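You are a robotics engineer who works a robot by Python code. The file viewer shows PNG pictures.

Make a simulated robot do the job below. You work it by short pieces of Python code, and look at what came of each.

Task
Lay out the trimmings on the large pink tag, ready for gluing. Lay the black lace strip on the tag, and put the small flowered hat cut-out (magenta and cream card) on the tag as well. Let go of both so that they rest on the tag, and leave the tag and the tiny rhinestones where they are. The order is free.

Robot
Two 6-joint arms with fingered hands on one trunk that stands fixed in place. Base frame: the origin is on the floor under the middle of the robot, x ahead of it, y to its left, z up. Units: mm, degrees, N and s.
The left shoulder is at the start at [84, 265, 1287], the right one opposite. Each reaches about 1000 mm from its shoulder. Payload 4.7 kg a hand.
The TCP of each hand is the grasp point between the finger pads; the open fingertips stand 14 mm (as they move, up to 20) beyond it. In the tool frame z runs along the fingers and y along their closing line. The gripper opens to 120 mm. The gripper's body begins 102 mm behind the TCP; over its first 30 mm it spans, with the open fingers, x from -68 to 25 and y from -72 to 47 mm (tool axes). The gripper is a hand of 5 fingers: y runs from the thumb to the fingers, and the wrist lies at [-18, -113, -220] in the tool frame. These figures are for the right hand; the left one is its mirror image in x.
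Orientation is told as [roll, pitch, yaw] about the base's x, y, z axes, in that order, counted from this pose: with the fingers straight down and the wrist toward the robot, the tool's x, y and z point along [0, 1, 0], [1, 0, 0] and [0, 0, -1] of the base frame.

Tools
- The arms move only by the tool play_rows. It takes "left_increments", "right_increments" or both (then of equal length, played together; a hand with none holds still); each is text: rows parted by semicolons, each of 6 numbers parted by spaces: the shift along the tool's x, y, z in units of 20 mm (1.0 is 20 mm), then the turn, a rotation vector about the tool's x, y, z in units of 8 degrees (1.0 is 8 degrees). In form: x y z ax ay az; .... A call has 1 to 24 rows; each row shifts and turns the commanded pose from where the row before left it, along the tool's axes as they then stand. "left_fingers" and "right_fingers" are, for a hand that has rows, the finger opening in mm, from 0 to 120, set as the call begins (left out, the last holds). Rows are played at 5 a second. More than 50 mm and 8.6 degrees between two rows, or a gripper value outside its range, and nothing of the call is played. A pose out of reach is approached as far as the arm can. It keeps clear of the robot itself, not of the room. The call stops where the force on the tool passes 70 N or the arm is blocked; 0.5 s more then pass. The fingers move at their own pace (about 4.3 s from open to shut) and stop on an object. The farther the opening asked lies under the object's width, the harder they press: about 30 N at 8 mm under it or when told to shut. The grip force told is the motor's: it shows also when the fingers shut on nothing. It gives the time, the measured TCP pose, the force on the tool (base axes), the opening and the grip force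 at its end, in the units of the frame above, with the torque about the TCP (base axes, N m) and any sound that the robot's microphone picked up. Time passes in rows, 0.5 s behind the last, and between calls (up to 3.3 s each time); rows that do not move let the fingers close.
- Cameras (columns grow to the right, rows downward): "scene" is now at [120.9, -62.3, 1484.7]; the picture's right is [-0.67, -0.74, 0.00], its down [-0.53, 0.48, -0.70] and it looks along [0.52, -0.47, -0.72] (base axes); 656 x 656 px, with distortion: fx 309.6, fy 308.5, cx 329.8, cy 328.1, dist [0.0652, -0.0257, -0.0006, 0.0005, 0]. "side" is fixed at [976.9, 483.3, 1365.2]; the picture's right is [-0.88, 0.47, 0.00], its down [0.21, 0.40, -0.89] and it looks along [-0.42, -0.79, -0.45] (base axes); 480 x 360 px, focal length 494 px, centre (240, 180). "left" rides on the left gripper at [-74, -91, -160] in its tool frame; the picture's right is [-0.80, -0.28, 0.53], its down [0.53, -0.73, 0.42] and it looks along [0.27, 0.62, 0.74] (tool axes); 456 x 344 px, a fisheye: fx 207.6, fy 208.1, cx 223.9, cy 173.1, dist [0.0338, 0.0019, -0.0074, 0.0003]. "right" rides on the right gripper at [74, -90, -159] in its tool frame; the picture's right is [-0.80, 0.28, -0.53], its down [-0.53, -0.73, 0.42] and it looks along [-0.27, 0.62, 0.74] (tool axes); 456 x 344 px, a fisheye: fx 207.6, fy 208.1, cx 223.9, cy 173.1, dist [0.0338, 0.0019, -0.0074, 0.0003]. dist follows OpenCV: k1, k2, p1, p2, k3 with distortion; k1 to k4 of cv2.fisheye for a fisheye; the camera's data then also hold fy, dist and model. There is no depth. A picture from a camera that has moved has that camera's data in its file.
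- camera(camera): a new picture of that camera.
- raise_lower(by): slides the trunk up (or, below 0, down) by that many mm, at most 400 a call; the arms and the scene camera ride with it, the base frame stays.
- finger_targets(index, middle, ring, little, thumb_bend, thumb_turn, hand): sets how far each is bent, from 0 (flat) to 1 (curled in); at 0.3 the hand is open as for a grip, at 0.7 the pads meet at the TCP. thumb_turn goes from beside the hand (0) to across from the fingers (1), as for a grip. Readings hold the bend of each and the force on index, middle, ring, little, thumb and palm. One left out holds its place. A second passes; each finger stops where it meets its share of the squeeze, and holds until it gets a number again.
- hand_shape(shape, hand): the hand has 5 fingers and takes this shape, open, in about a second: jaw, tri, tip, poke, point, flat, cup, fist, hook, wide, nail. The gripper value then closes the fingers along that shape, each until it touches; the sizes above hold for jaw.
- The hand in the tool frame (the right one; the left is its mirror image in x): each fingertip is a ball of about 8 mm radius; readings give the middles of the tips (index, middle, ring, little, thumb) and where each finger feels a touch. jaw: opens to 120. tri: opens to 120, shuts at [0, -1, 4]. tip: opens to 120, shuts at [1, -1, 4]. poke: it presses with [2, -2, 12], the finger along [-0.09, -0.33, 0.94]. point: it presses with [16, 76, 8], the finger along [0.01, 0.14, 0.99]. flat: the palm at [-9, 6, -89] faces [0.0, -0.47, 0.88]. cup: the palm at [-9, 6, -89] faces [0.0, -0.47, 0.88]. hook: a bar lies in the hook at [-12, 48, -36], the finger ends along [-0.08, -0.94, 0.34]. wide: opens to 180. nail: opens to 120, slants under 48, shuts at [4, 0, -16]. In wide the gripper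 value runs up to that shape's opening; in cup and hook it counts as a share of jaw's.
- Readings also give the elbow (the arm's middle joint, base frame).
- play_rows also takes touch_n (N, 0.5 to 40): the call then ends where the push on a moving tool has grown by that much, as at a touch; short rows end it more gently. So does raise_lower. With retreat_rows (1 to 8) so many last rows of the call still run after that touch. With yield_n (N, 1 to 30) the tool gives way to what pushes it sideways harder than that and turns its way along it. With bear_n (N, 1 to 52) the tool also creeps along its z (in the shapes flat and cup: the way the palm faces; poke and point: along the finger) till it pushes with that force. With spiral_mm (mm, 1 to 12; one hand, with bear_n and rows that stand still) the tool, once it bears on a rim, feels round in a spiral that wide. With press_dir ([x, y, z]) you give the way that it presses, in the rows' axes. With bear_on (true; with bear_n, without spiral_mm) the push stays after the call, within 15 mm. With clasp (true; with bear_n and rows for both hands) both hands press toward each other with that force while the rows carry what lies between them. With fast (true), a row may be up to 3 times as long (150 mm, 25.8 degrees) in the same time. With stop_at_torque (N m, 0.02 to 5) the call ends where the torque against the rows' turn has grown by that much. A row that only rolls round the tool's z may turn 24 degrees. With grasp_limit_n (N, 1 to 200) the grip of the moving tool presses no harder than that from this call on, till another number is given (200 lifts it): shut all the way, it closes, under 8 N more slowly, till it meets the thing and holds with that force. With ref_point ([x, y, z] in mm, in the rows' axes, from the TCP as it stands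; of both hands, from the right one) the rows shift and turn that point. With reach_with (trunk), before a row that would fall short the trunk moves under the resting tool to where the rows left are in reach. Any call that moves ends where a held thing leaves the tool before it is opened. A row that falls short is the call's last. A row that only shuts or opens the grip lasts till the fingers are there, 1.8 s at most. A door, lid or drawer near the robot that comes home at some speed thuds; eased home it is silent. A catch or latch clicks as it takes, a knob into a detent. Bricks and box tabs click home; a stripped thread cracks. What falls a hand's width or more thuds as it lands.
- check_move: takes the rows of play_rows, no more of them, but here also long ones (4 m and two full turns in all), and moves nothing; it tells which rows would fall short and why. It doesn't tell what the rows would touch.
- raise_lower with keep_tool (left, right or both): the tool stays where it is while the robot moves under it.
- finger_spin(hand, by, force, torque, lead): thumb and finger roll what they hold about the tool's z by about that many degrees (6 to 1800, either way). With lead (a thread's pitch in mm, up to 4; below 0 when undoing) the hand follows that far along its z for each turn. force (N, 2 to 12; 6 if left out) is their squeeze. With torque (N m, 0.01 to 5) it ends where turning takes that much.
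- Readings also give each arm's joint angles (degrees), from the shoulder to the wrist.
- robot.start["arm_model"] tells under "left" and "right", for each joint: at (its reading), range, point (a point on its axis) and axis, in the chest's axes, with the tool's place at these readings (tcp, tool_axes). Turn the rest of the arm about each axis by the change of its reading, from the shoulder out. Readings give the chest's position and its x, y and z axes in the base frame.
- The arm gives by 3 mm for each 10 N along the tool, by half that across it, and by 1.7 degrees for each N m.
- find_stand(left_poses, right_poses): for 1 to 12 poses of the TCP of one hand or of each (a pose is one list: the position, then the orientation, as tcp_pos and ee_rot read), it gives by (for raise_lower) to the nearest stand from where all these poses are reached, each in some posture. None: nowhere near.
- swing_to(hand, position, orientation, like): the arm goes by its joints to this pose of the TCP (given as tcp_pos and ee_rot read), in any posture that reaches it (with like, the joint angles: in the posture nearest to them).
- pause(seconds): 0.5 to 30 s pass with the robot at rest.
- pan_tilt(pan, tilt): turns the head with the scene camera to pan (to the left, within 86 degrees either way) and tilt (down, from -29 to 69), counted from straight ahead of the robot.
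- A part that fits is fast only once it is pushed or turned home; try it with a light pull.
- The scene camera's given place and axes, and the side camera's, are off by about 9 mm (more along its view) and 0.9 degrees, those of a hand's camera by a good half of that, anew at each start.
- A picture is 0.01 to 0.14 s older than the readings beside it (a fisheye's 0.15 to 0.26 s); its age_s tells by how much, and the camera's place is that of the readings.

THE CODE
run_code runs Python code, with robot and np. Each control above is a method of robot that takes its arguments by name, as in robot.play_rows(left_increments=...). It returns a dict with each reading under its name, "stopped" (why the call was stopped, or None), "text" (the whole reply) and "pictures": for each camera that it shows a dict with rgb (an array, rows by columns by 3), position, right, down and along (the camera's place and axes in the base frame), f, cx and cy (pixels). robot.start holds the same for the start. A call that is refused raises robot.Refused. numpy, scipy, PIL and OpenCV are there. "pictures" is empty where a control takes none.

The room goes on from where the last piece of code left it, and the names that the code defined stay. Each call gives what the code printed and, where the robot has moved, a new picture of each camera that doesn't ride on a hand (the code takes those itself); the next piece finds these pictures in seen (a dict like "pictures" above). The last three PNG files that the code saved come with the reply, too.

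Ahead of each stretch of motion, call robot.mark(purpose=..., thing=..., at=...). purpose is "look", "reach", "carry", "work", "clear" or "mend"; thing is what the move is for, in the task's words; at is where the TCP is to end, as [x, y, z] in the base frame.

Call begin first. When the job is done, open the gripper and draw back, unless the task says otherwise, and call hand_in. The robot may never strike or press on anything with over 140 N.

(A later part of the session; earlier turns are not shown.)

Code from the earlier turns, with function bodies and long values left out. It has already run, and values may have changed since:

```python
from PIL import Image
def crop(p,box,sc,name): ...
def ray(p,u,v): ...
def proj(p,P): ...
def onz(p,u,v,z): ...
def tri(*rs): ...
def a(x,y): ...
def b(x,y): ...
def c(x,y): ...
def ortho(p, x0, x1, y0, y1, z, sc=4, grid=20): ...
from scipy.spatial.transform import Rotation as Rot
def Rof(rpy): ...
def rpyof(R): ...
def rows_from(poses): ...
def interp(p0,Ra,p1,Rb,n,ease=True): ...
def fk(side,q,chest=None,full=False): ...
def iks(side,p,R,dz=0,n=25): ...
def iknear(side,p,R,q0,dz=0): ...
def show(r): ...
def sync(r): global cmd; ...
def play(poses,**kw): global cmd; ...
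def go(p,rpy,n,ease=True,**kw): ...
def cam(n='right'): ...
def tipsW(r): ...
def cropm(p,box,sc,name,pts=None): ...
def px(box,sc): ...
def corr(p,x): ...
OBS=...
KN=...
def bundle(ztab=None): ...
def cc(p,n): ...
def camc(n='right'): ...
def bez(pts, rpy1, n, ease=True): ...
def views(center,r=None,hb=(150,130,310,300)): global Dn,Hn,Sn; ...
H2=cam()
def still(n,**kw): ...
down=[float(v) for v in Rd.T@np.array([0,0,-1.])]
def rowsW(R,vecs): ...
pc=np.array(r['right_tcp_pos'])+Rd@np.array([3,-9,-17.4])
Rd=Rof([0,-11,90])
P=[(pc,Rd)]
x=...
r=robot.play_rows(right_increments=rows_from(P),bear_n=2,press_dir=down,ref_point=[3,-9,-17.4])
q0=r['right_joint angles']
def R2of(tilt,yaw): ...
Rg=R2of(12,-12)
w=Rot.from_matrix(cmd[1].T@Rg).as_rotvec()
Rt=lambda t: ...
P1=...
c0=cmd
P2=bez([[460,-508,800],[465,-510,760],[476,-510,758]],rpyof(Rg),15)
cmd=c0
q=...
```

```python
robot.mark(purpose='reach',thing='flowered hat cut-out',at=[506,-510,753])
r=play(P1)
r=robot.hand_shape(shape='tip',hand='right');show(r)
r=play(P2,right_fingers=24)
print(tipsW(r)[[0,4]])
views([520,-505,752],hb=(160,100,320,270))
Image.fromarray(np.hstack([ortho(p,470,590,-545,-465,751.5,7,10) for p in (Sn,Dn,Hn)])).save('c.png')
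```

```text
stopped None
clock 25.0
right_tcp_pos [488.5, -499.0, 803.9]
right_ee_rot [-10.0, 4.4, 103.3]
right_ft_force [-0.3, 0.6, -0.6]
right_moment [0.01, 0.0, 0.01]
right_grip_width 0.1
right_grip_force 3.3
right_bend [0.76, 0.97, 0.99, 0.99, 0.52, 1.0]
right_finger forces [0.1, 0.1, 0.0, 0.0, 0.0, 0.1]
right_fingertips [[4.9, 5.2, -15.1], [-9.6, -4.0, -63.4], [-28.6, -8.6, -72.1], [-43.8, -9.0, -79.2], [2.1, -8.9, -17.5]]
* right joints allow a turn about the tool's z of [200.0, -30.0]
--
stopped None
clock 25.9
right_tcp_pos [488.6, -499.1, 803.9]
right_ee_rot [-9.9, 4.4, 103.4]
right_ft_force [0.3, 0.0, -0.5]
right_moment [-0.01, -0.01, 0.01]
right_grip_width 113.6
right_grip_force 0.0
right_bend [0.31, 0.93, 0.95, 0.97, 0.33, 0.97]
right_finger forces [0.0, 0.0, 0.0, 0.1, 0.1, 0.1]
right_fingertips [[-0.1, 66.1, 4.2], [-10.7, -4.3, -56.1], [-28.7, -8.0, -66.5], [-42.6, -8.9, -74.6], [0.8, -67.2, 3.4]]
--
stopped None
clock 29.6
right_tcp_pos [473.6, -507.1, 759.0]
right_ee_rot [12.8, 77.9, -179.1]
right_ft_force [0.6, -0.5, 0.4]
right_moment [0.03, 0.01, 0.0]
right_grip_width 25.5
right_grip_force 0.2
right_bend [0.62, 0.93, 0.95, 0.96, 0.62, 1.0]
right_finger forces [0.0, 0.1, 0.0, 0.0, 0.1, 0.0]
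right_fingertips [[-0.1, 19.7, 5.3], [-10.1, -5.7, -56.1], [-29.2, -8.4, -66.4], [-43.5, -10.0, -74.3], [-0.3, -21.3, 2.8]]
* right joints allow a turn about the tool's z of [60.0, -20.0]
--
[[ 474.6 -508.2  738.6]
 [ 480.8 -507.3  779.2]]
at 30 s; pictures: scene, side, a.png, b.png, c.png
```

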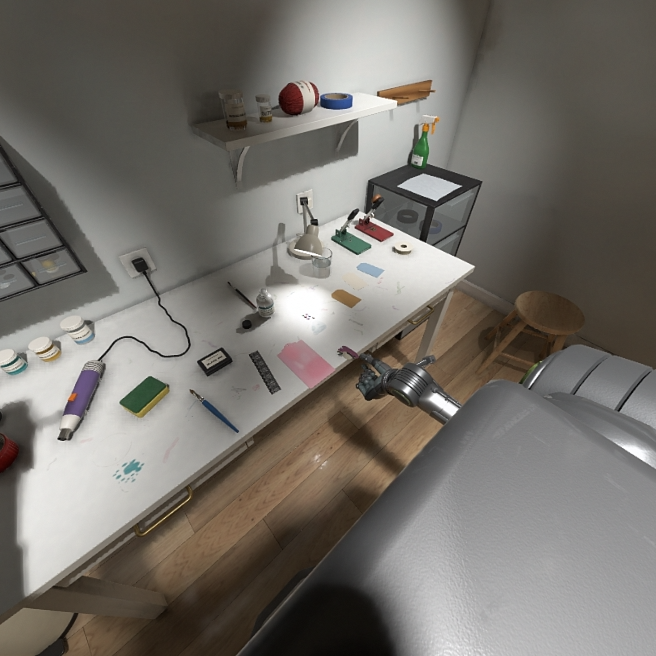

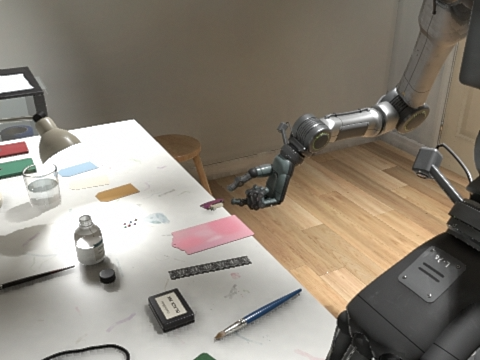

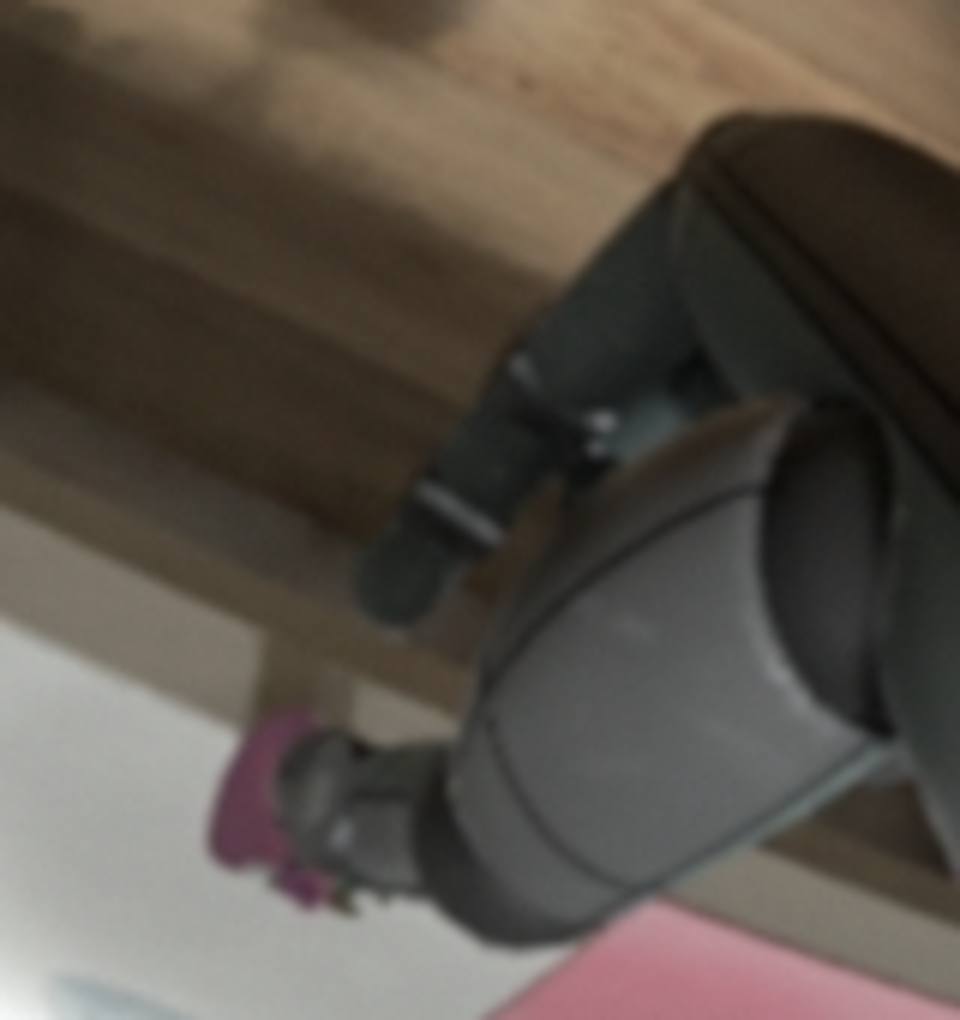

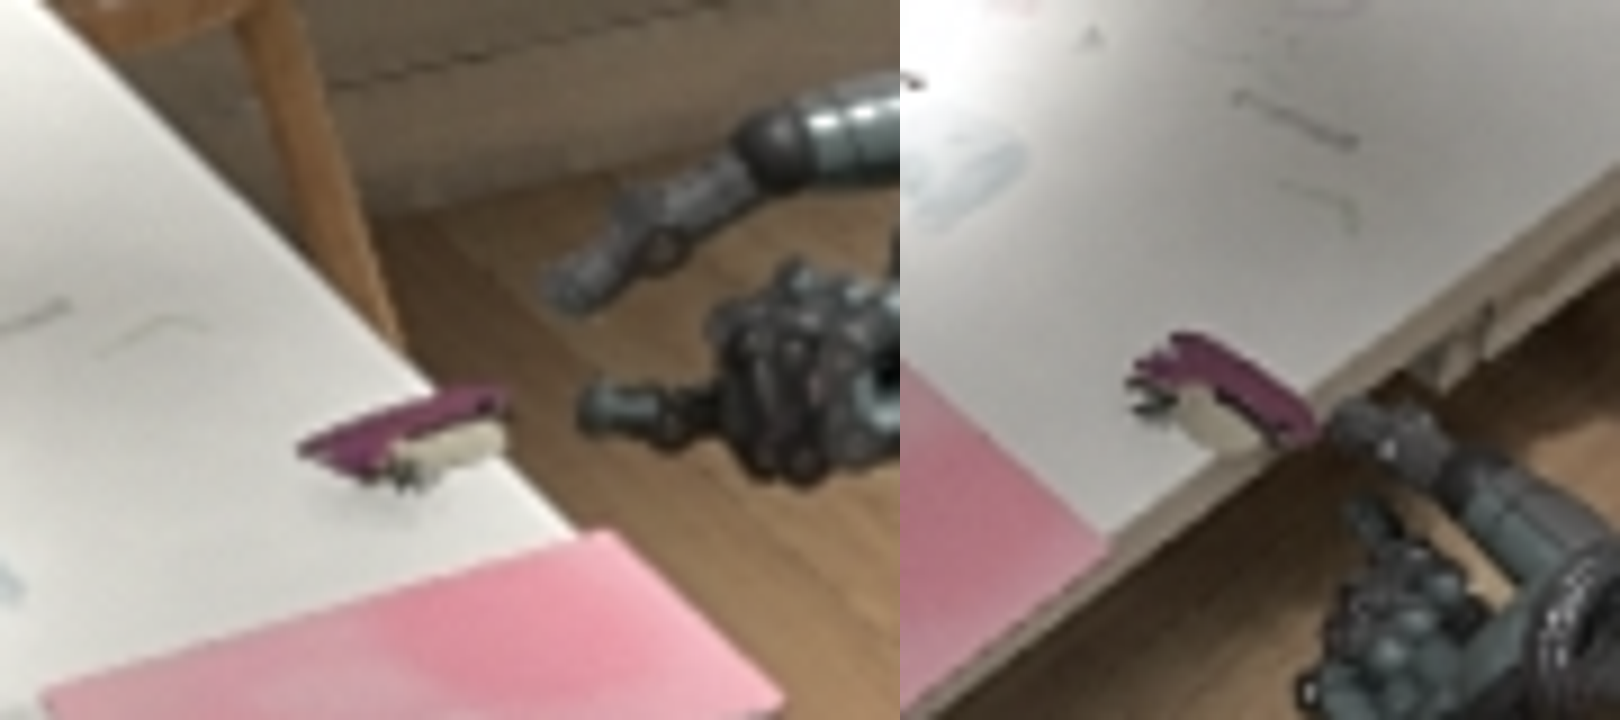

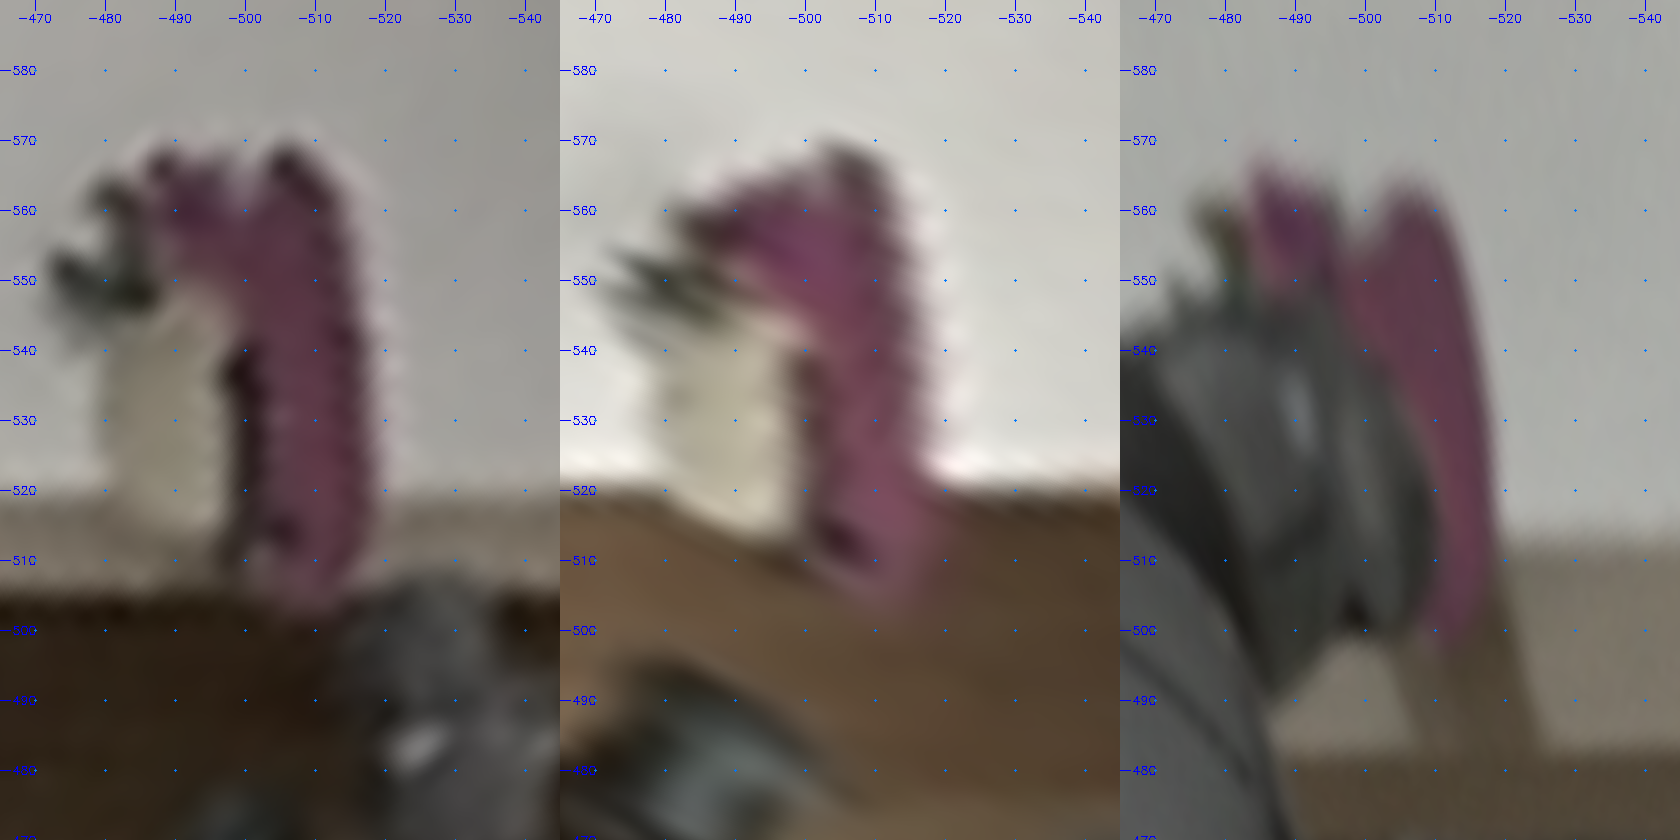

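```python
H4,S4,D4=cam(),cam('scene'),cam('side');T4=tipsW(r);r4=r
E=[[520,y,751] for y in range(-560,-420,20)]
pp=np.vstack([T4[[0,4]],E,[[513.8,-428.3,751.9],[726.9,-520.7,752.4],[675.9,-427,751.9]]])
cropm(cc(H4,'right'),(130,160,330,320),6,'a.png',pp)
i1=cropm(cc(D4,'side'),(190,170,260,230),12,None,pp);i2=cropm(cc(S4,'scene'),(325,330,385,390),12,None,pp)
Image.fromarray(np.hstack([i1,i2])).save('b.png')
```

```text
at 30 s; pictures: a.png, b.png
```

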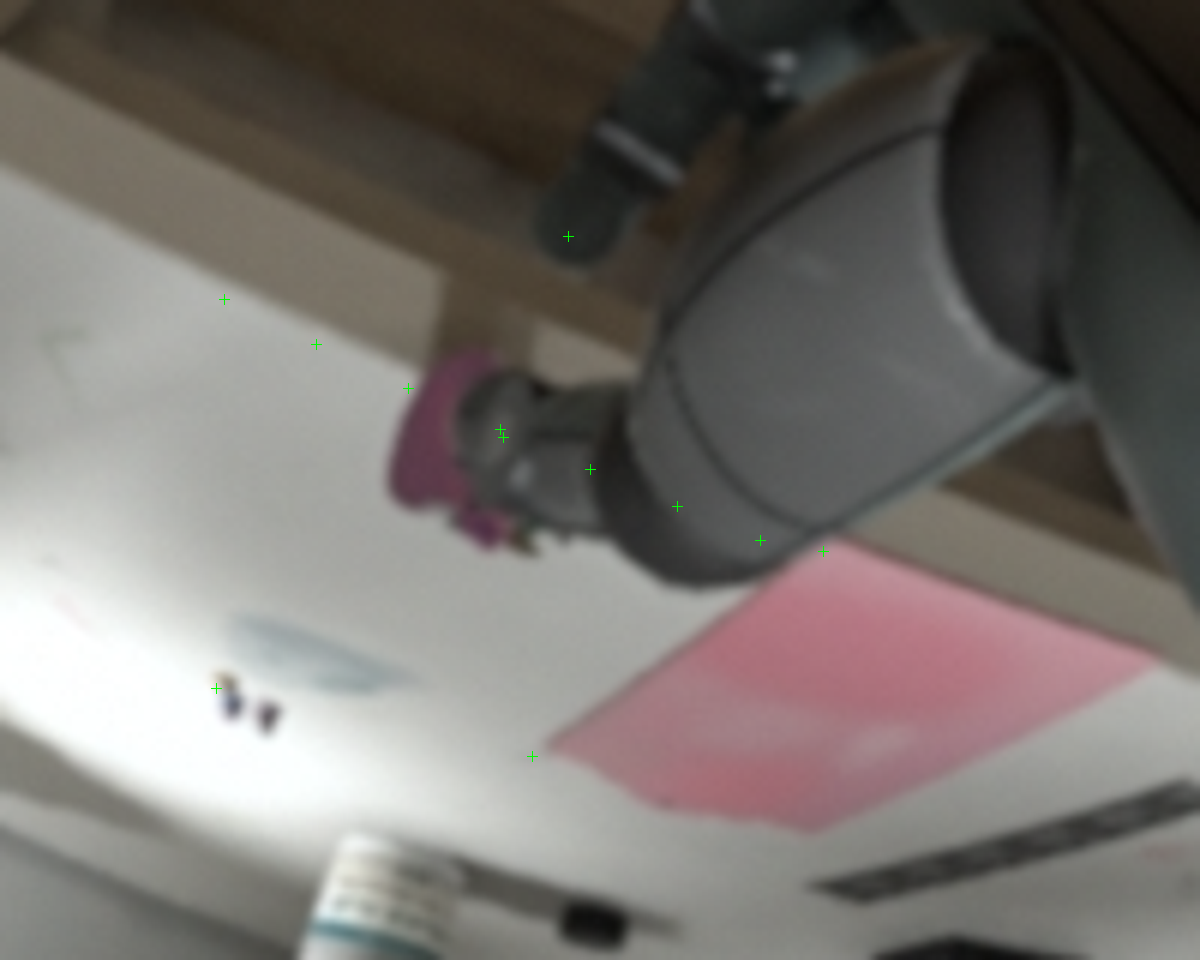

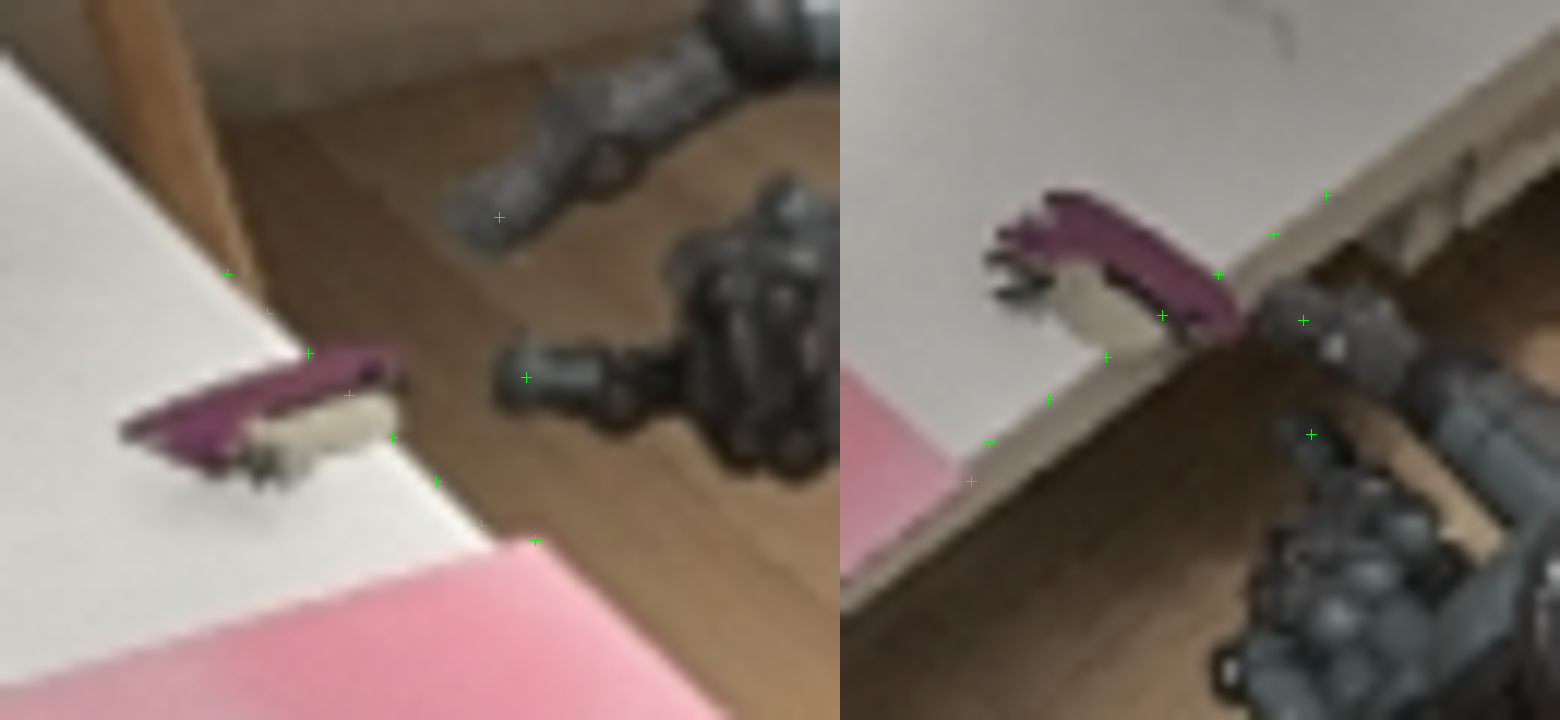

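```python
h4=px((130,160),6);d4=px((190,170),12);s4=px((325,330),12);h2=px((150,130),6)
OBS['tag_fr'][1].append((2,H4,h4(540,748)));OBS['tag_fl'][1].append((2,H4,h4(818,834)));OBS['tag_nl'][1].append((2,H4,h4(1168,657)))
OBS['rh_gold'][1].append((2,H4,h4(226,682)));OBS['lace_fr'][1].append((2,H4,h4(803,886)));OBS['lace_fl'][1].append((2,H4,h4(866,904)));OBS['lace_nr'][1].append((2,H4,h4(1182,779)))
OBS['rh_gold'][1].append((2,H2,h2(927,822)));OBS['green_corner'][1].append((2,H2,h2(78,945)))
KN+=[(T4[0],2,H4,h4(577,224),1.),(T4[4],2,H4,h4(507,421),1.),(T4[0],1,D4,d4(527,378),.6),(T4[4],1,D4,d4(486,212),.6),(T4[0],0,S4,s4(1305-840,437),.6),(T4[4],0,S4,s4(1290-840,312),.8)]
X=bundle(750.5)
Image.fromarray(np.hstack([ortho(p,470,590,-545,-465,751.3,7,10) for p in (cc(S4,'scene'),cc(D4,'side'),cc(H4,'right'))])).save('c.png')
```

```text
tag_nr [ 513.3 -428.2  750. ] [-0.   0.6 -0.1  0.4  0.5 -0.2 -0.1 -0. ]
tag_nl [ 512.8 -332.3  750. ] [-0.  -0.2 -0.   0.5 -0.   0.6 -0.2 -0.1 -0.   0.5]
tag_fl [ 672.5 -331.3  750. ] [-0.5  0.2  0.4  0.3 -0.7  0.3 -1.  -0.4]
tag_fr [ 675.3 -427.4  750. ] [-0.2  0.  -0.4  0.3  0.   0.8  0.3 -0.2]
lace_fl [ 733.1 -269.8  750. ] [-0.2  0.7  0.3 -0.  -0.2 -0.1 -0.9  0.2]
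lace_fr [ 729.3 -298.7  750. ] [-0.1  0.1  0.2  0.2  0.3  0.1 -0.1  0.1]
lace_nr [ 566.9 -271.6  750. ] [-0.1 -0.  -0.5 -0.4 -0.1  0.1 -0.1 -0.7 -0.2  0.4]
lace_nl [ 570.7 -243.   750. ] [-0.1 -0.3 -0.5 -0.4 -0.2  0.1  0.1 -0.7]
rh_gold [ 725.8 -522.   750.5] [ 0.2  0.   0.2 -0.4  0.5 -0.   0.4 -0.  -0.4 -0.5  0.3 -0.6]
rh_pink [ 754.3 -515.8  750.5] [ 0.2  0.   0.1 -0.2  0.4 -0. ]
rh_purple [ 734.  -505.2  750.5] [ 0.4 -0.2 -0.1 -0.3  0.2 -0.3]
rh_blue [ 740.  -517.   750.5] [ 0.3 -0.2 -0.  -0.   0.1 -0.1]
hat_tipf [ 628.6 -521.   750. ] [0.6 0.6 0.2 0.3]
green_corner [ 570.8 -598.3  749. ] [ 0.   0.3 -0.6  0.   0.   0.2 -0.1 -0.2]
brown_nl [ 674.  -653.6  749.5] [ 0.  0. -0.  0.]
brown_nr [ 681.8 -712.5  749.5] [ 0.1  0.1 -0.   0.1]
kn 2 [ 1.3 -1.4]
kn 2 [ 1.9 -0.1]
kn 0 [-0.3 -0.4]
kn 0 [-0.3 -1.6]
kn 1 [ 0.9 -1.8]
kn 2 [-0.3  1.3]
kn 2 [0.6 2. ]
kn 1 [-0.3 -0.5]
kn 1 [ 0.8 -0. ]
kn 0 [ 0.1 -0.6]
kn 0 [0.7 0.3]
[ -6.1  -2.1  -7.8  -0.4  -0.2  -0.1  -1.7   1.   10.6  -0.2  -0.2   0.4
   3.8   2.3 -11.5  -0.2  -0.6  -0.2 749. ]
[0.4 0.6 0.6 0.6 0.8]
at 30 s; pictures: c.png
```

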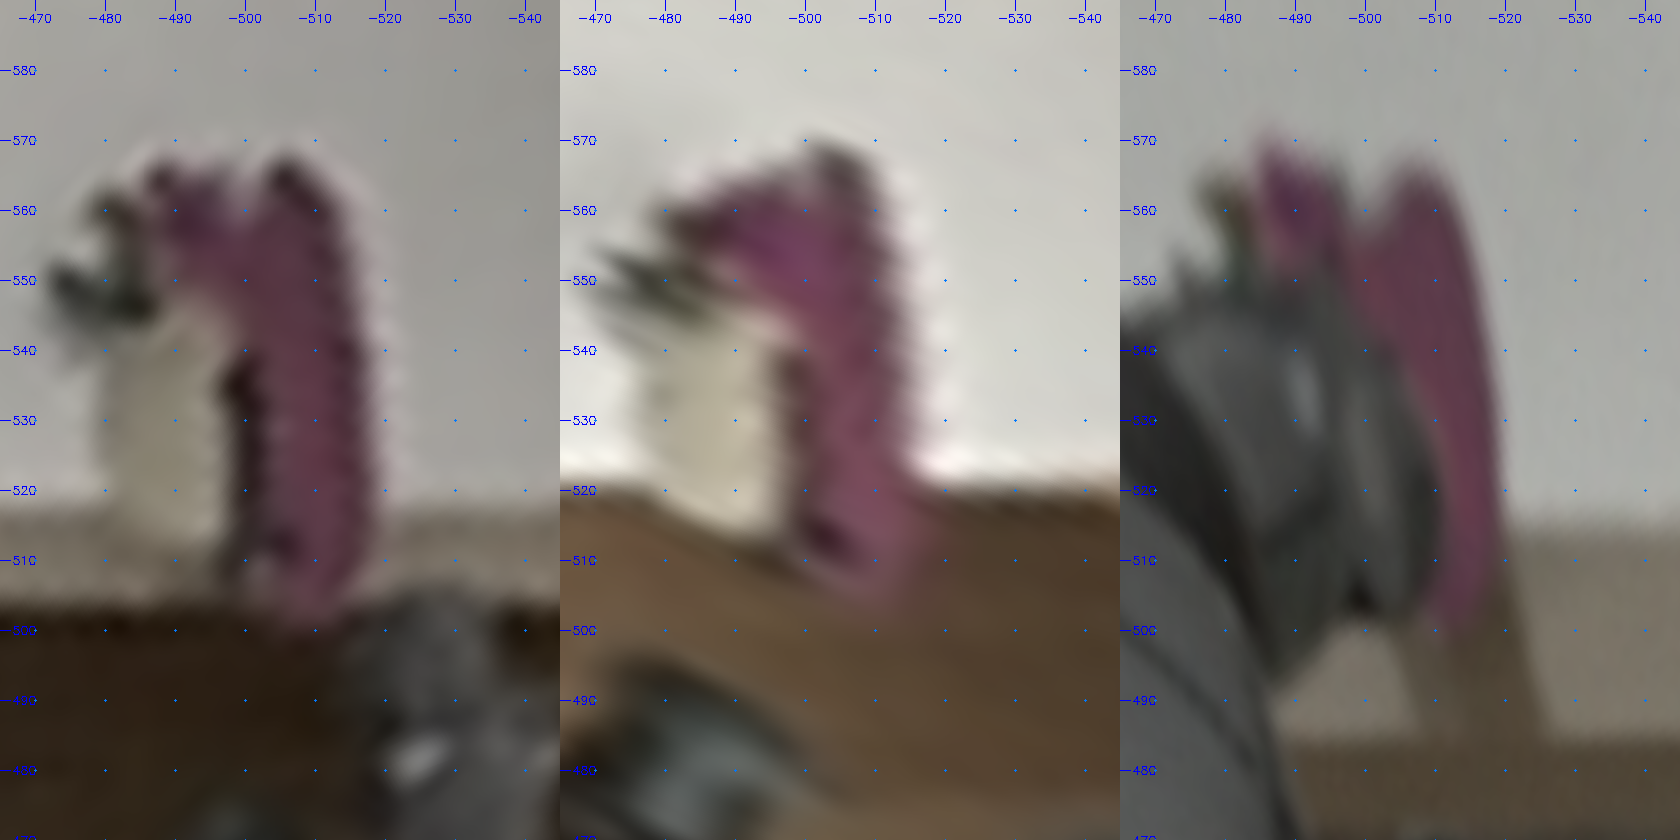

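```python
cmd=(np.array(r['right_tcp_pos'],float),Rg)
r=play(bez([[487,-508.8,751.5],[506.5,-508.8,751.5]],rpyof(Rg),7),touch_n=1.5)
print(tipsW(r)[[0,4]])
views([520,-505,752],hb=(160,100,320,270))
```

```text
stopped None
clock 31.6
right_tcp_pos [507.1, -508.9, 751.6]
right_ee_rot [12.7, 77.9, -179.2]
right_ft_force [0.0, -0.4, 0.1]
right_moment [0.03, -0.03, 0.01]
right_grip_width 25.7
right_grip_force 0.1
right_bend [0.62, 0.93, 0.95, 0.96, 0.61, 1.0]
right_finger forces [0.0, 0.1, 0.0, 0.0, 0.1, 0.0]
right_fingertips [[-0.1, 19.7, 5.3], [-10.1, -5.7, -56.1], [-29.2, -8.4, -66.4], [-43.5, -10.0, -74.3], [-0.3, -21.3, 2.8]]
* right joints allow a turn about the tool's z of [70.0, -20.0]
--
[[ 508.1 -510.   731.2]
 [ 514.3 -509.1  771.8]]
at 32 s; pictures: scene, side, a.png, b.png
```

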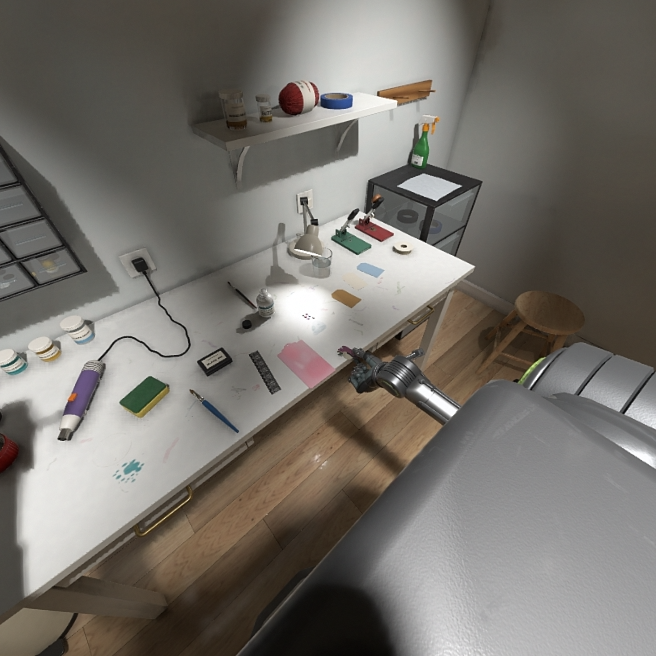

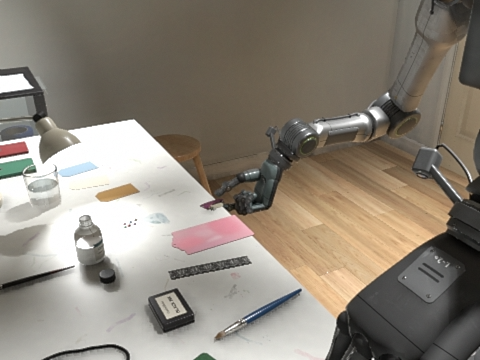

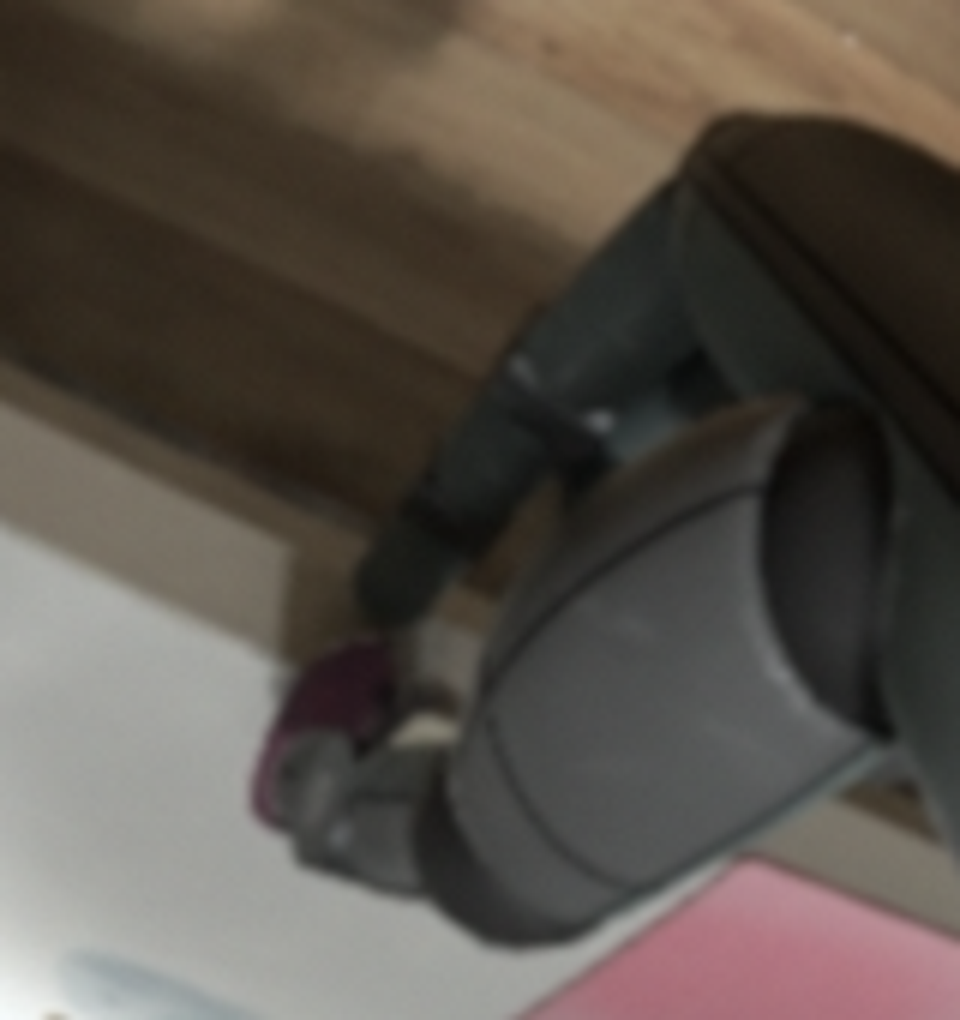

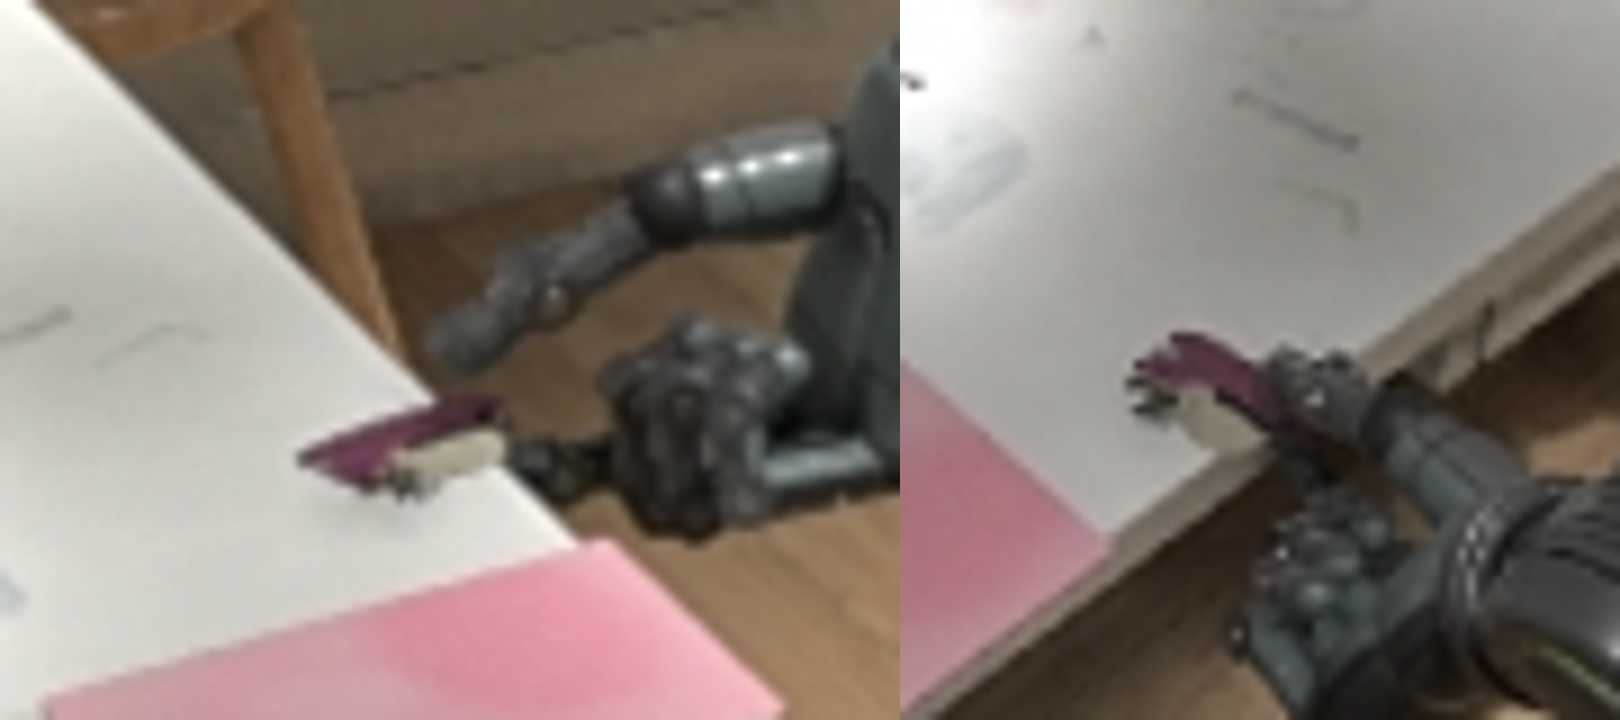

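```python
r=still(5,right_fingers=0,grasp_limit_n=7)
print(tipsW(r)[[0,4]])
views([520,-505,752],hb=(160,100,320,270))
```

```text
stopped None
clock 34.1
right_tcp_pos [507.0, -509.1, 751.5]
right_ee_rot [12.7, 78.0, -179.2]
right_ft_force [0.1, -0.7, 0.7]
right_moment [0.02, -0.01, 0.01]
right_grip_width 0.0
right_grip_force 7.0
right_bend [0.7, 1.0, 1.0, 1.0, 0.69, 1.0]
right_finger forces [5.9, 0.1, 0.0, 0.0, 6.5, 0.0]
right_fingertips [[1.9, 3.8, 5.1], [-9.6, -4.1, -69.1], [-30.8, -7.1, -76.8], [-42.7, -7.6, -82.6], [-0.1, -9.9, 2.7]]
* left_mean force [-0.06, -0.03, 0.0]
* right_mean force [0.03, 0.05, 0.2]
* right_touch [[1.9, -1.6, 3.6], None, None, None, [-0.3, -4.5, 3.7]]
* right joints allow a turn about the tool's z of [70.0, -20.0]
--
[[ 510.7 -512.   746.8]
 [ 511.7 -509.5  760.6]]
at 34 s; pictures: scene, side, a.png, b.png
```

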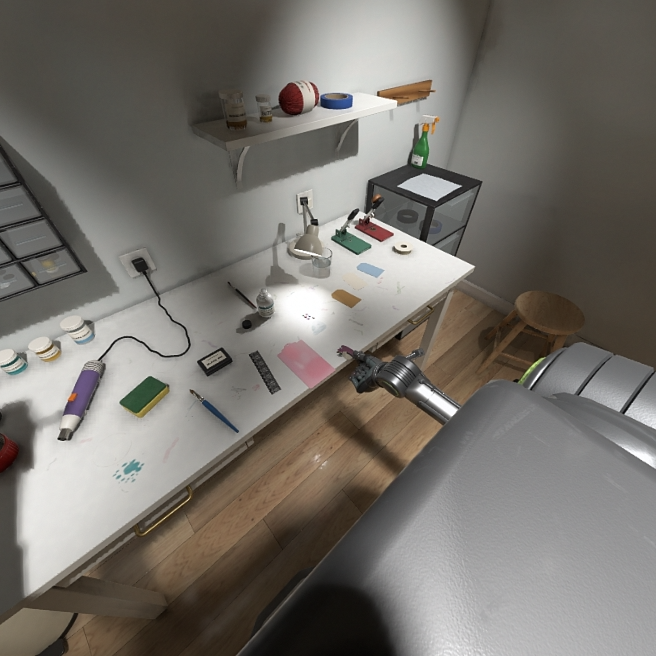

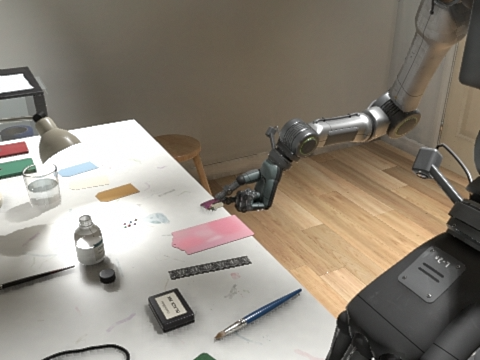

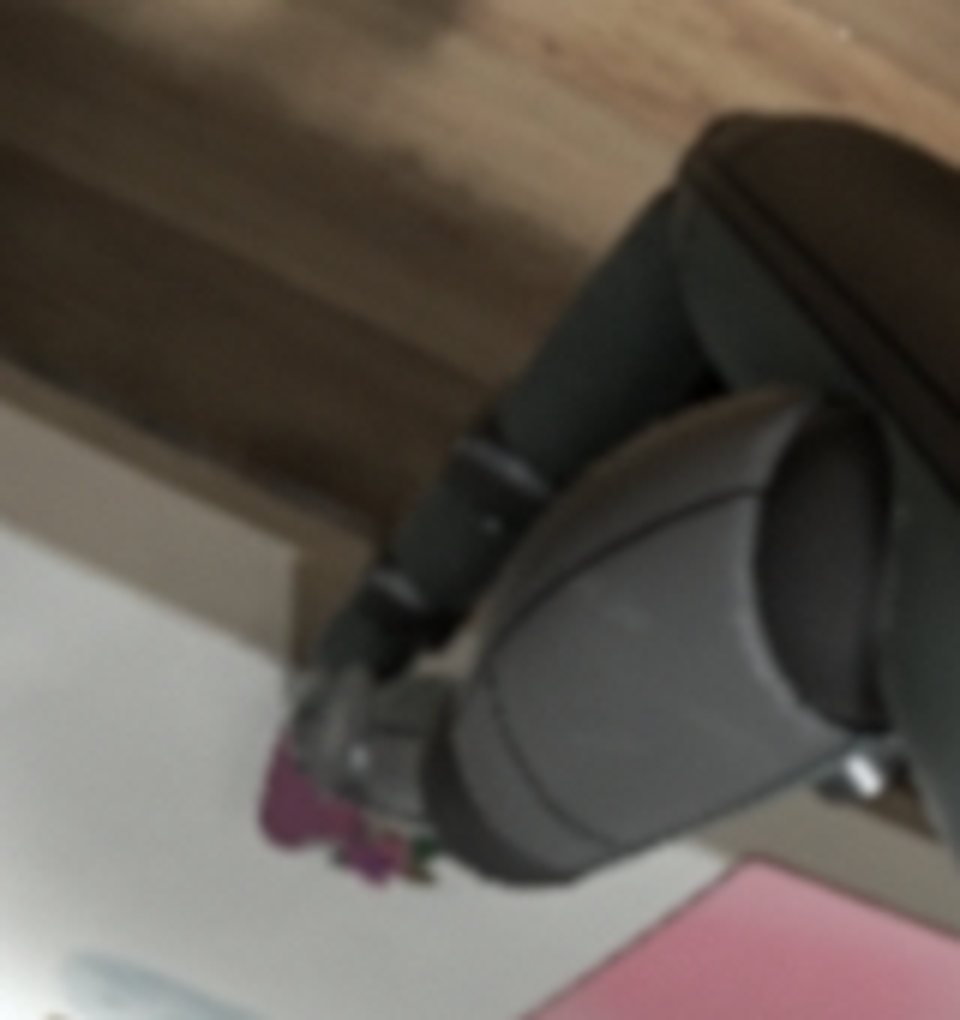

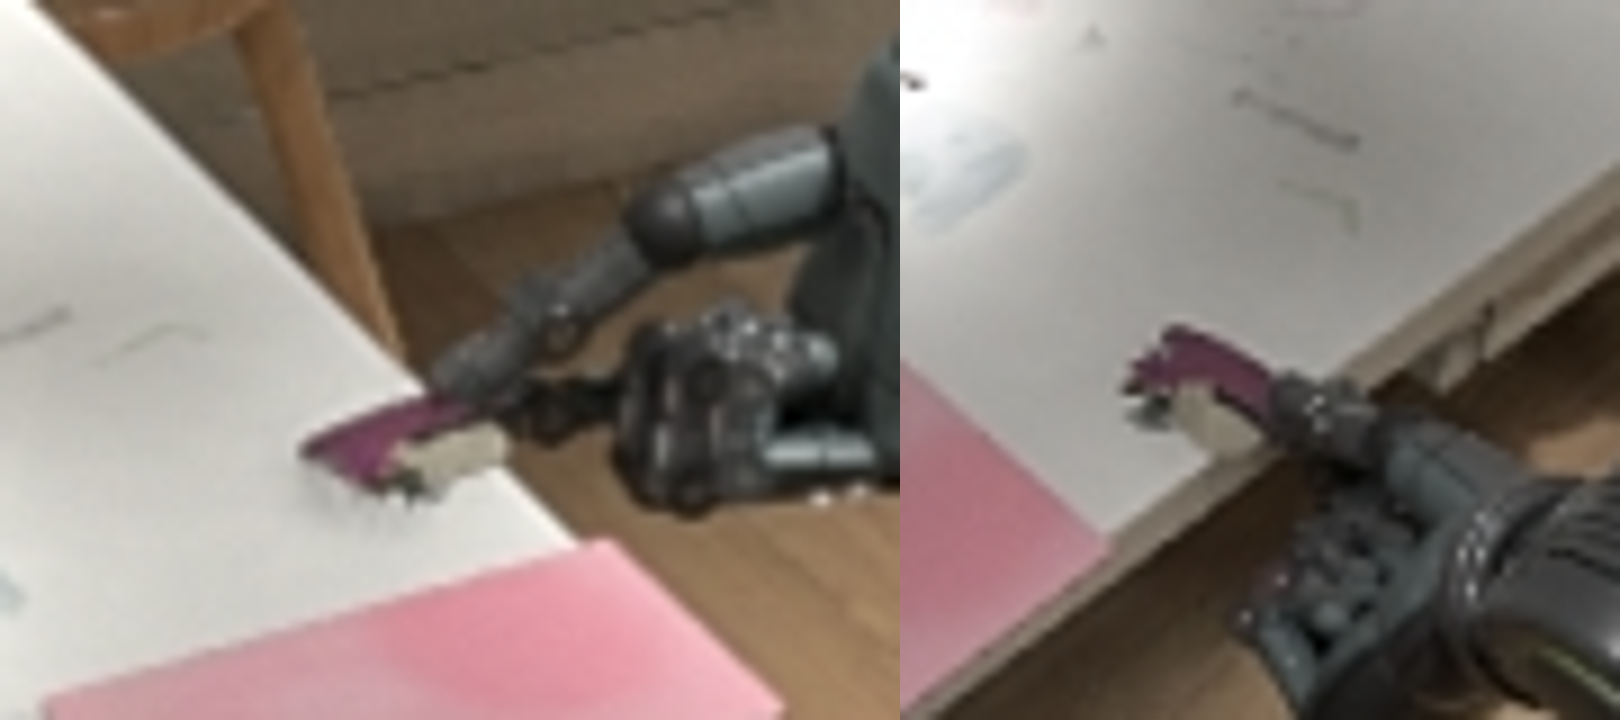

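```python
Rp=Rot.from_euler('y',38,degrees=True).as_matrix()@Rot.from_euler('x',5,degrees=True).as_matrix()@Rot.from_euler('z',-4,degrees=True).as_matrix()@Rg
P=bez([[508,-508,800],[520,-480,815],[560,-412,810]],rpyof(Rp),12)
body=np.array([[-10,32,-28],[-30,30,-35],[-50,25,-48],[-50,40,-85],[-10,45,-80],[5,30,-30]])
for p,R in P:
    B=p+body@R.T;print(p,'maxx',B[:,0].max().round(),'minz',B[:,2].min().round())
ck=robot.check_move(right_increments=rows_from(P))['text'];print(ck)
if ck.startswith('every'):
    robot.mark(purpose='carry',thing='flowered hat cut-out',at=[568,-411,792])
    r=play(P)
    views([580,-405,775],hb=(160,100,320,270))
```

```text
[ 506.5 -508.8  751.5] maxx 475.0 minz 723.0
[ 506.8 -508.5  757.9] maxx 475.0 minz 732.0
[ 507.4 -507.5  766.4] maxx 474.0 minz 743.0
[ 508.7 -505.2  776. ] maxx 474.0 minz 754.0
[ 510.9 -501.   785.5] maxx 476.0 minz 766.0
[ 514.2 -494.5  793.9] maxx 478.0 minz 777.0
[ 518.8 -485.6  800.8] maxx 481.0 minz 787.0
[ 524.8 -474.3  805.8] maxx 487.0 minz 795.0
[ 531.9 -461.2  809. ] maxx 494.0 minz 801.0
[ 539.8 -447.1  810.6] maxx 502.0 minz 805.0
[ 547.7 -433.2  810.9] maxx 510.0 minz 807.0
[ 554.8 -421.   810.6] maxx 518.0 minz 809.0
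[ 560. -412.  810.] maxx 524.0 minz 809.0
right hand would fall short: row 10, 11, 12 (row 10: joint 5 at its end (1 is at the shoulder); short by 7.0 mm and 1.0 degrees; the last pose is in reach with the trunk moved by 50.0 mm; with reach_with the robot looks for a place from which the rows are in reach)
right fingertips at the last pose, as now bent (base frame): [[561.0, -416.0, 804.0], [525.0, -386.0, 863.0], [528.0, -365.0, 868.0], [528.0, -351.0, 872.0], [571.0, -414.0, 814.0]]
at 34 s; pictures: scene, side
```

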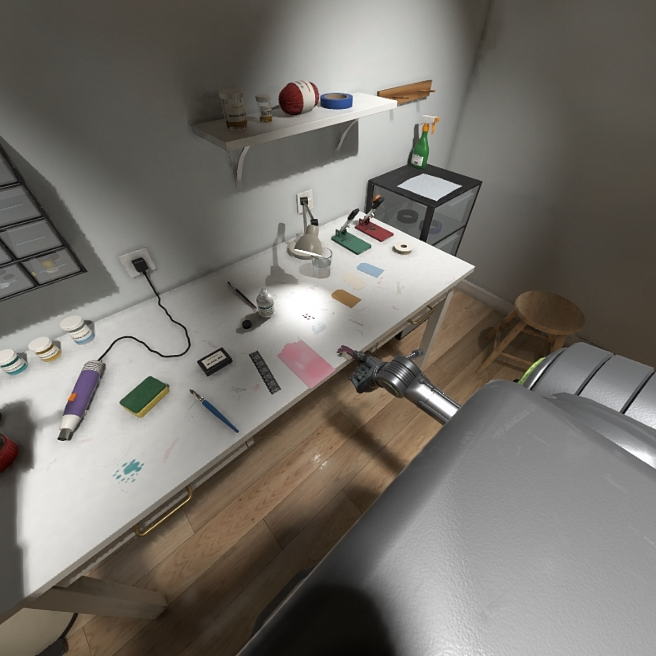

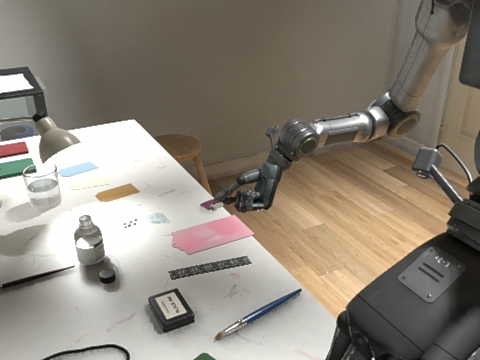

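```python
q0=r['right_joint angles'];print(q0)
def Rpl(t,ro=5,ya=-4): return Rot.from_euler('y',t,degrees=True).as_matrix()@Rot.from_euler('x',ro,degrees=True).as_matrix()@Rot.from_euler('z',ya,degrees=True).as_matrix()@Rg
for t in (28,32,36,40):
    for p in ([545,-412,800],[545,-412,785],[565,-412,800],[565,-412,785],[600,-412,785]):
        print(t,p,*iknear('right',np.array(p),Rpl(t),q0)[:2])
```

```text
[-14.1, 27.5, 0.0, 110.9, 11.4, -56.4, -159.8]
28 [545, -412, 800] [   8.9   17.7    0.   113.7    9.8 -111.  -159.5] 2.7766109995045825e-26
28 [545, -412, 785] [   8.1   17.     0.   112.     8.8 -108.6 -160.2] 9.827638028241791e-27
28 [565, -412, 800] [  11.2   17.7    0.   110.5    9.7 -110.2 -159.7] 9.725066964991652e-26
28 [565, -412, 785] [  10.4   17.     0.   108.8    8.8 -107.8 -160.3] 2.107185851058166e-25
28 [600, -412, 785] [  14.6   17.     0.   102.9    8.7 -106.1 -160.6] 6.489052650892169e-26
32 [545, -412, 800] [  11.    18.     0.   111.7   10.6 -115.  -159.7] 0.06880746806765176
32 [545, -412, 785] [  10.2   17.2    0.   110.     9.6 -112.7 -160.5] 1.3273223883224315e-25
32 [565, -412, 800] [  13.4   17.9    0.   108.4   10.4 -114.2 -160. ] 6.806007242884088e-26
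32 [565, -412, 785] [  12.6   17.2    0.   106.8    9.5 -111.8 -160.7] 1.755220132741646e-25
32 [600, -412, 785] [  16.7   17.2    0.   100.7    9.4 -109.9 -161. ] 3.3985179452573226e-26
36 [545, -412, 800] [  11.4   18.6    0.   110.2   12.  -115.  -160. ] 70.83192903291553
36 [545, -412, 785] [  11.7   17.6    0.   108.1   10.4 -115.  -160.8] 11.714333680764351
36 [565, -412, 800] [  14.2   18.4    0.   106.6   11.6 -115.  -160.3] 39.458879074260444
36 [565, -412, 785] [  14.5   17.4    0.   104.5   10.1 -115.  -161.1] 1.3887415938965337
36 [600, -412, 785] [  18.8   17.4    0.    98.1    9.9 -113.4 -161.5] 5.591872341164751e-26
40 [545, -412, 800] [  11.9   19.3    0.   108.5   13.7 -115.  -160.2] 273.06831632984114
40 [545, -412, 785] [  12.2   18.1    0.   106.4   11.6 -115.  -161.2] 133.16330717352577
40 [565, -412, 800] [  14.8   19.     0.   104.8   12.9 -115.  -160.6] 205.50141498500753
40 [565, -412, 785] [  15.1   17.9    0.   102.7   11.2 -115.  -161.5] 84.8972410103077
40 [600, -412, 785] [  20.2   17.6    0.    95.6   10.5 -115.  -162.1] 15.70576355528246
at 34 s; pictures: none, as the robot has not moved
```

```python
Rp=Rpl(29)
P=bez([[508,-508,795],[522,-480,812],[570,-412,801]],rpyof(Rp),12)
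for p,R in P:
    B=p+body@R.T;print(p,'maxx',B[:,0].max().round(),'minz',B[:,2].min().round())
ck=robot.check_move(right_increments=rows_from(P))['text'];print(ck)
if ck.startswith('every'):
    robot.mark(purpose='carry',thing='flowered hat cut-out',at=[572,-411,786])
    r=play(P)
    views([590,-405,775],hb=(160,100,320,270))
```

```text
[ 506.5 -508.8  751.5] maxx 475.0 minz 723.0
[ 506.8 -508.5  757.2] maxx 475.0 minz 731.0
[ 507.5 -507.5  765. ] maxx 475.0 minz 741.0
[ 508.9 -505.2  773.8] maxx 475.0 minz 751.0
[ 511.4 -501.   782.5] maxx 477.0 minz 762.0
[ 515.3 -494.5  790.4] maxx 480.0 minz 771.0
[ 520.8 -485.6  796.7] maxx 485.0 minz 780.0
[ 527.9 -474.3  801.1] maxx 491.0 minz 786.0
[ 536.4 -461.2  803.6] maxx 499.0 minz 791.0
[ 545.8 -447.1  804.3] maxx 509.0 minz 794.0
[ 555.2 -433.2  803.6] maxx 518.0 minz 795.0
[ 563.7 -421.   802.3] maxx 527.0 minz 795.0
[ 570. -412.  801.] maxx 533.0 minz 794.0
every row is in reach
right fingertips at the last pose, as now bent (base frame): [[572.0, -415.0, 795.0], [527.0, -386.0, 848.0], [529.0, -365.0, 853.0], [528.0, -351.0, 857.0], [580.0, -414.0, 806.0]]
stopped None
clock 37.8
right_tcp_pos [572.3, -412.9, 799.9]
right_ee_rot [8.4, 48.5, 171.6]
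right_ft_force [-0.2, 0.0, 1.2]
right_moment [-0.02, 0.0, -0.02]
right_grip_width 0.0
right_grip_force 3.2
right_bend [0.7, 0.97, 0.99, 1.0, 0.69, 1.0]
right_finger forces [2.7, 0.0, 0.0, 0.0, 2.9, 0.0]
right_fingertips [[1.4, 4.7, 5.1], [-10.1, -3.6, -63.9], [-29.0, -7.0, -73.4], [-43.4, -9.2, -79.8], [-0.1, -9.9, 2.7]]
* right_touch [[1.4, -1.0, 3.8], None, None, None, [1.6, -3.7, 3.8]]
* right joints allow a turn about the tool's z of [150.0, -10.0]
--
at 38 s; pictures: scene, side, a.png, b.png
```

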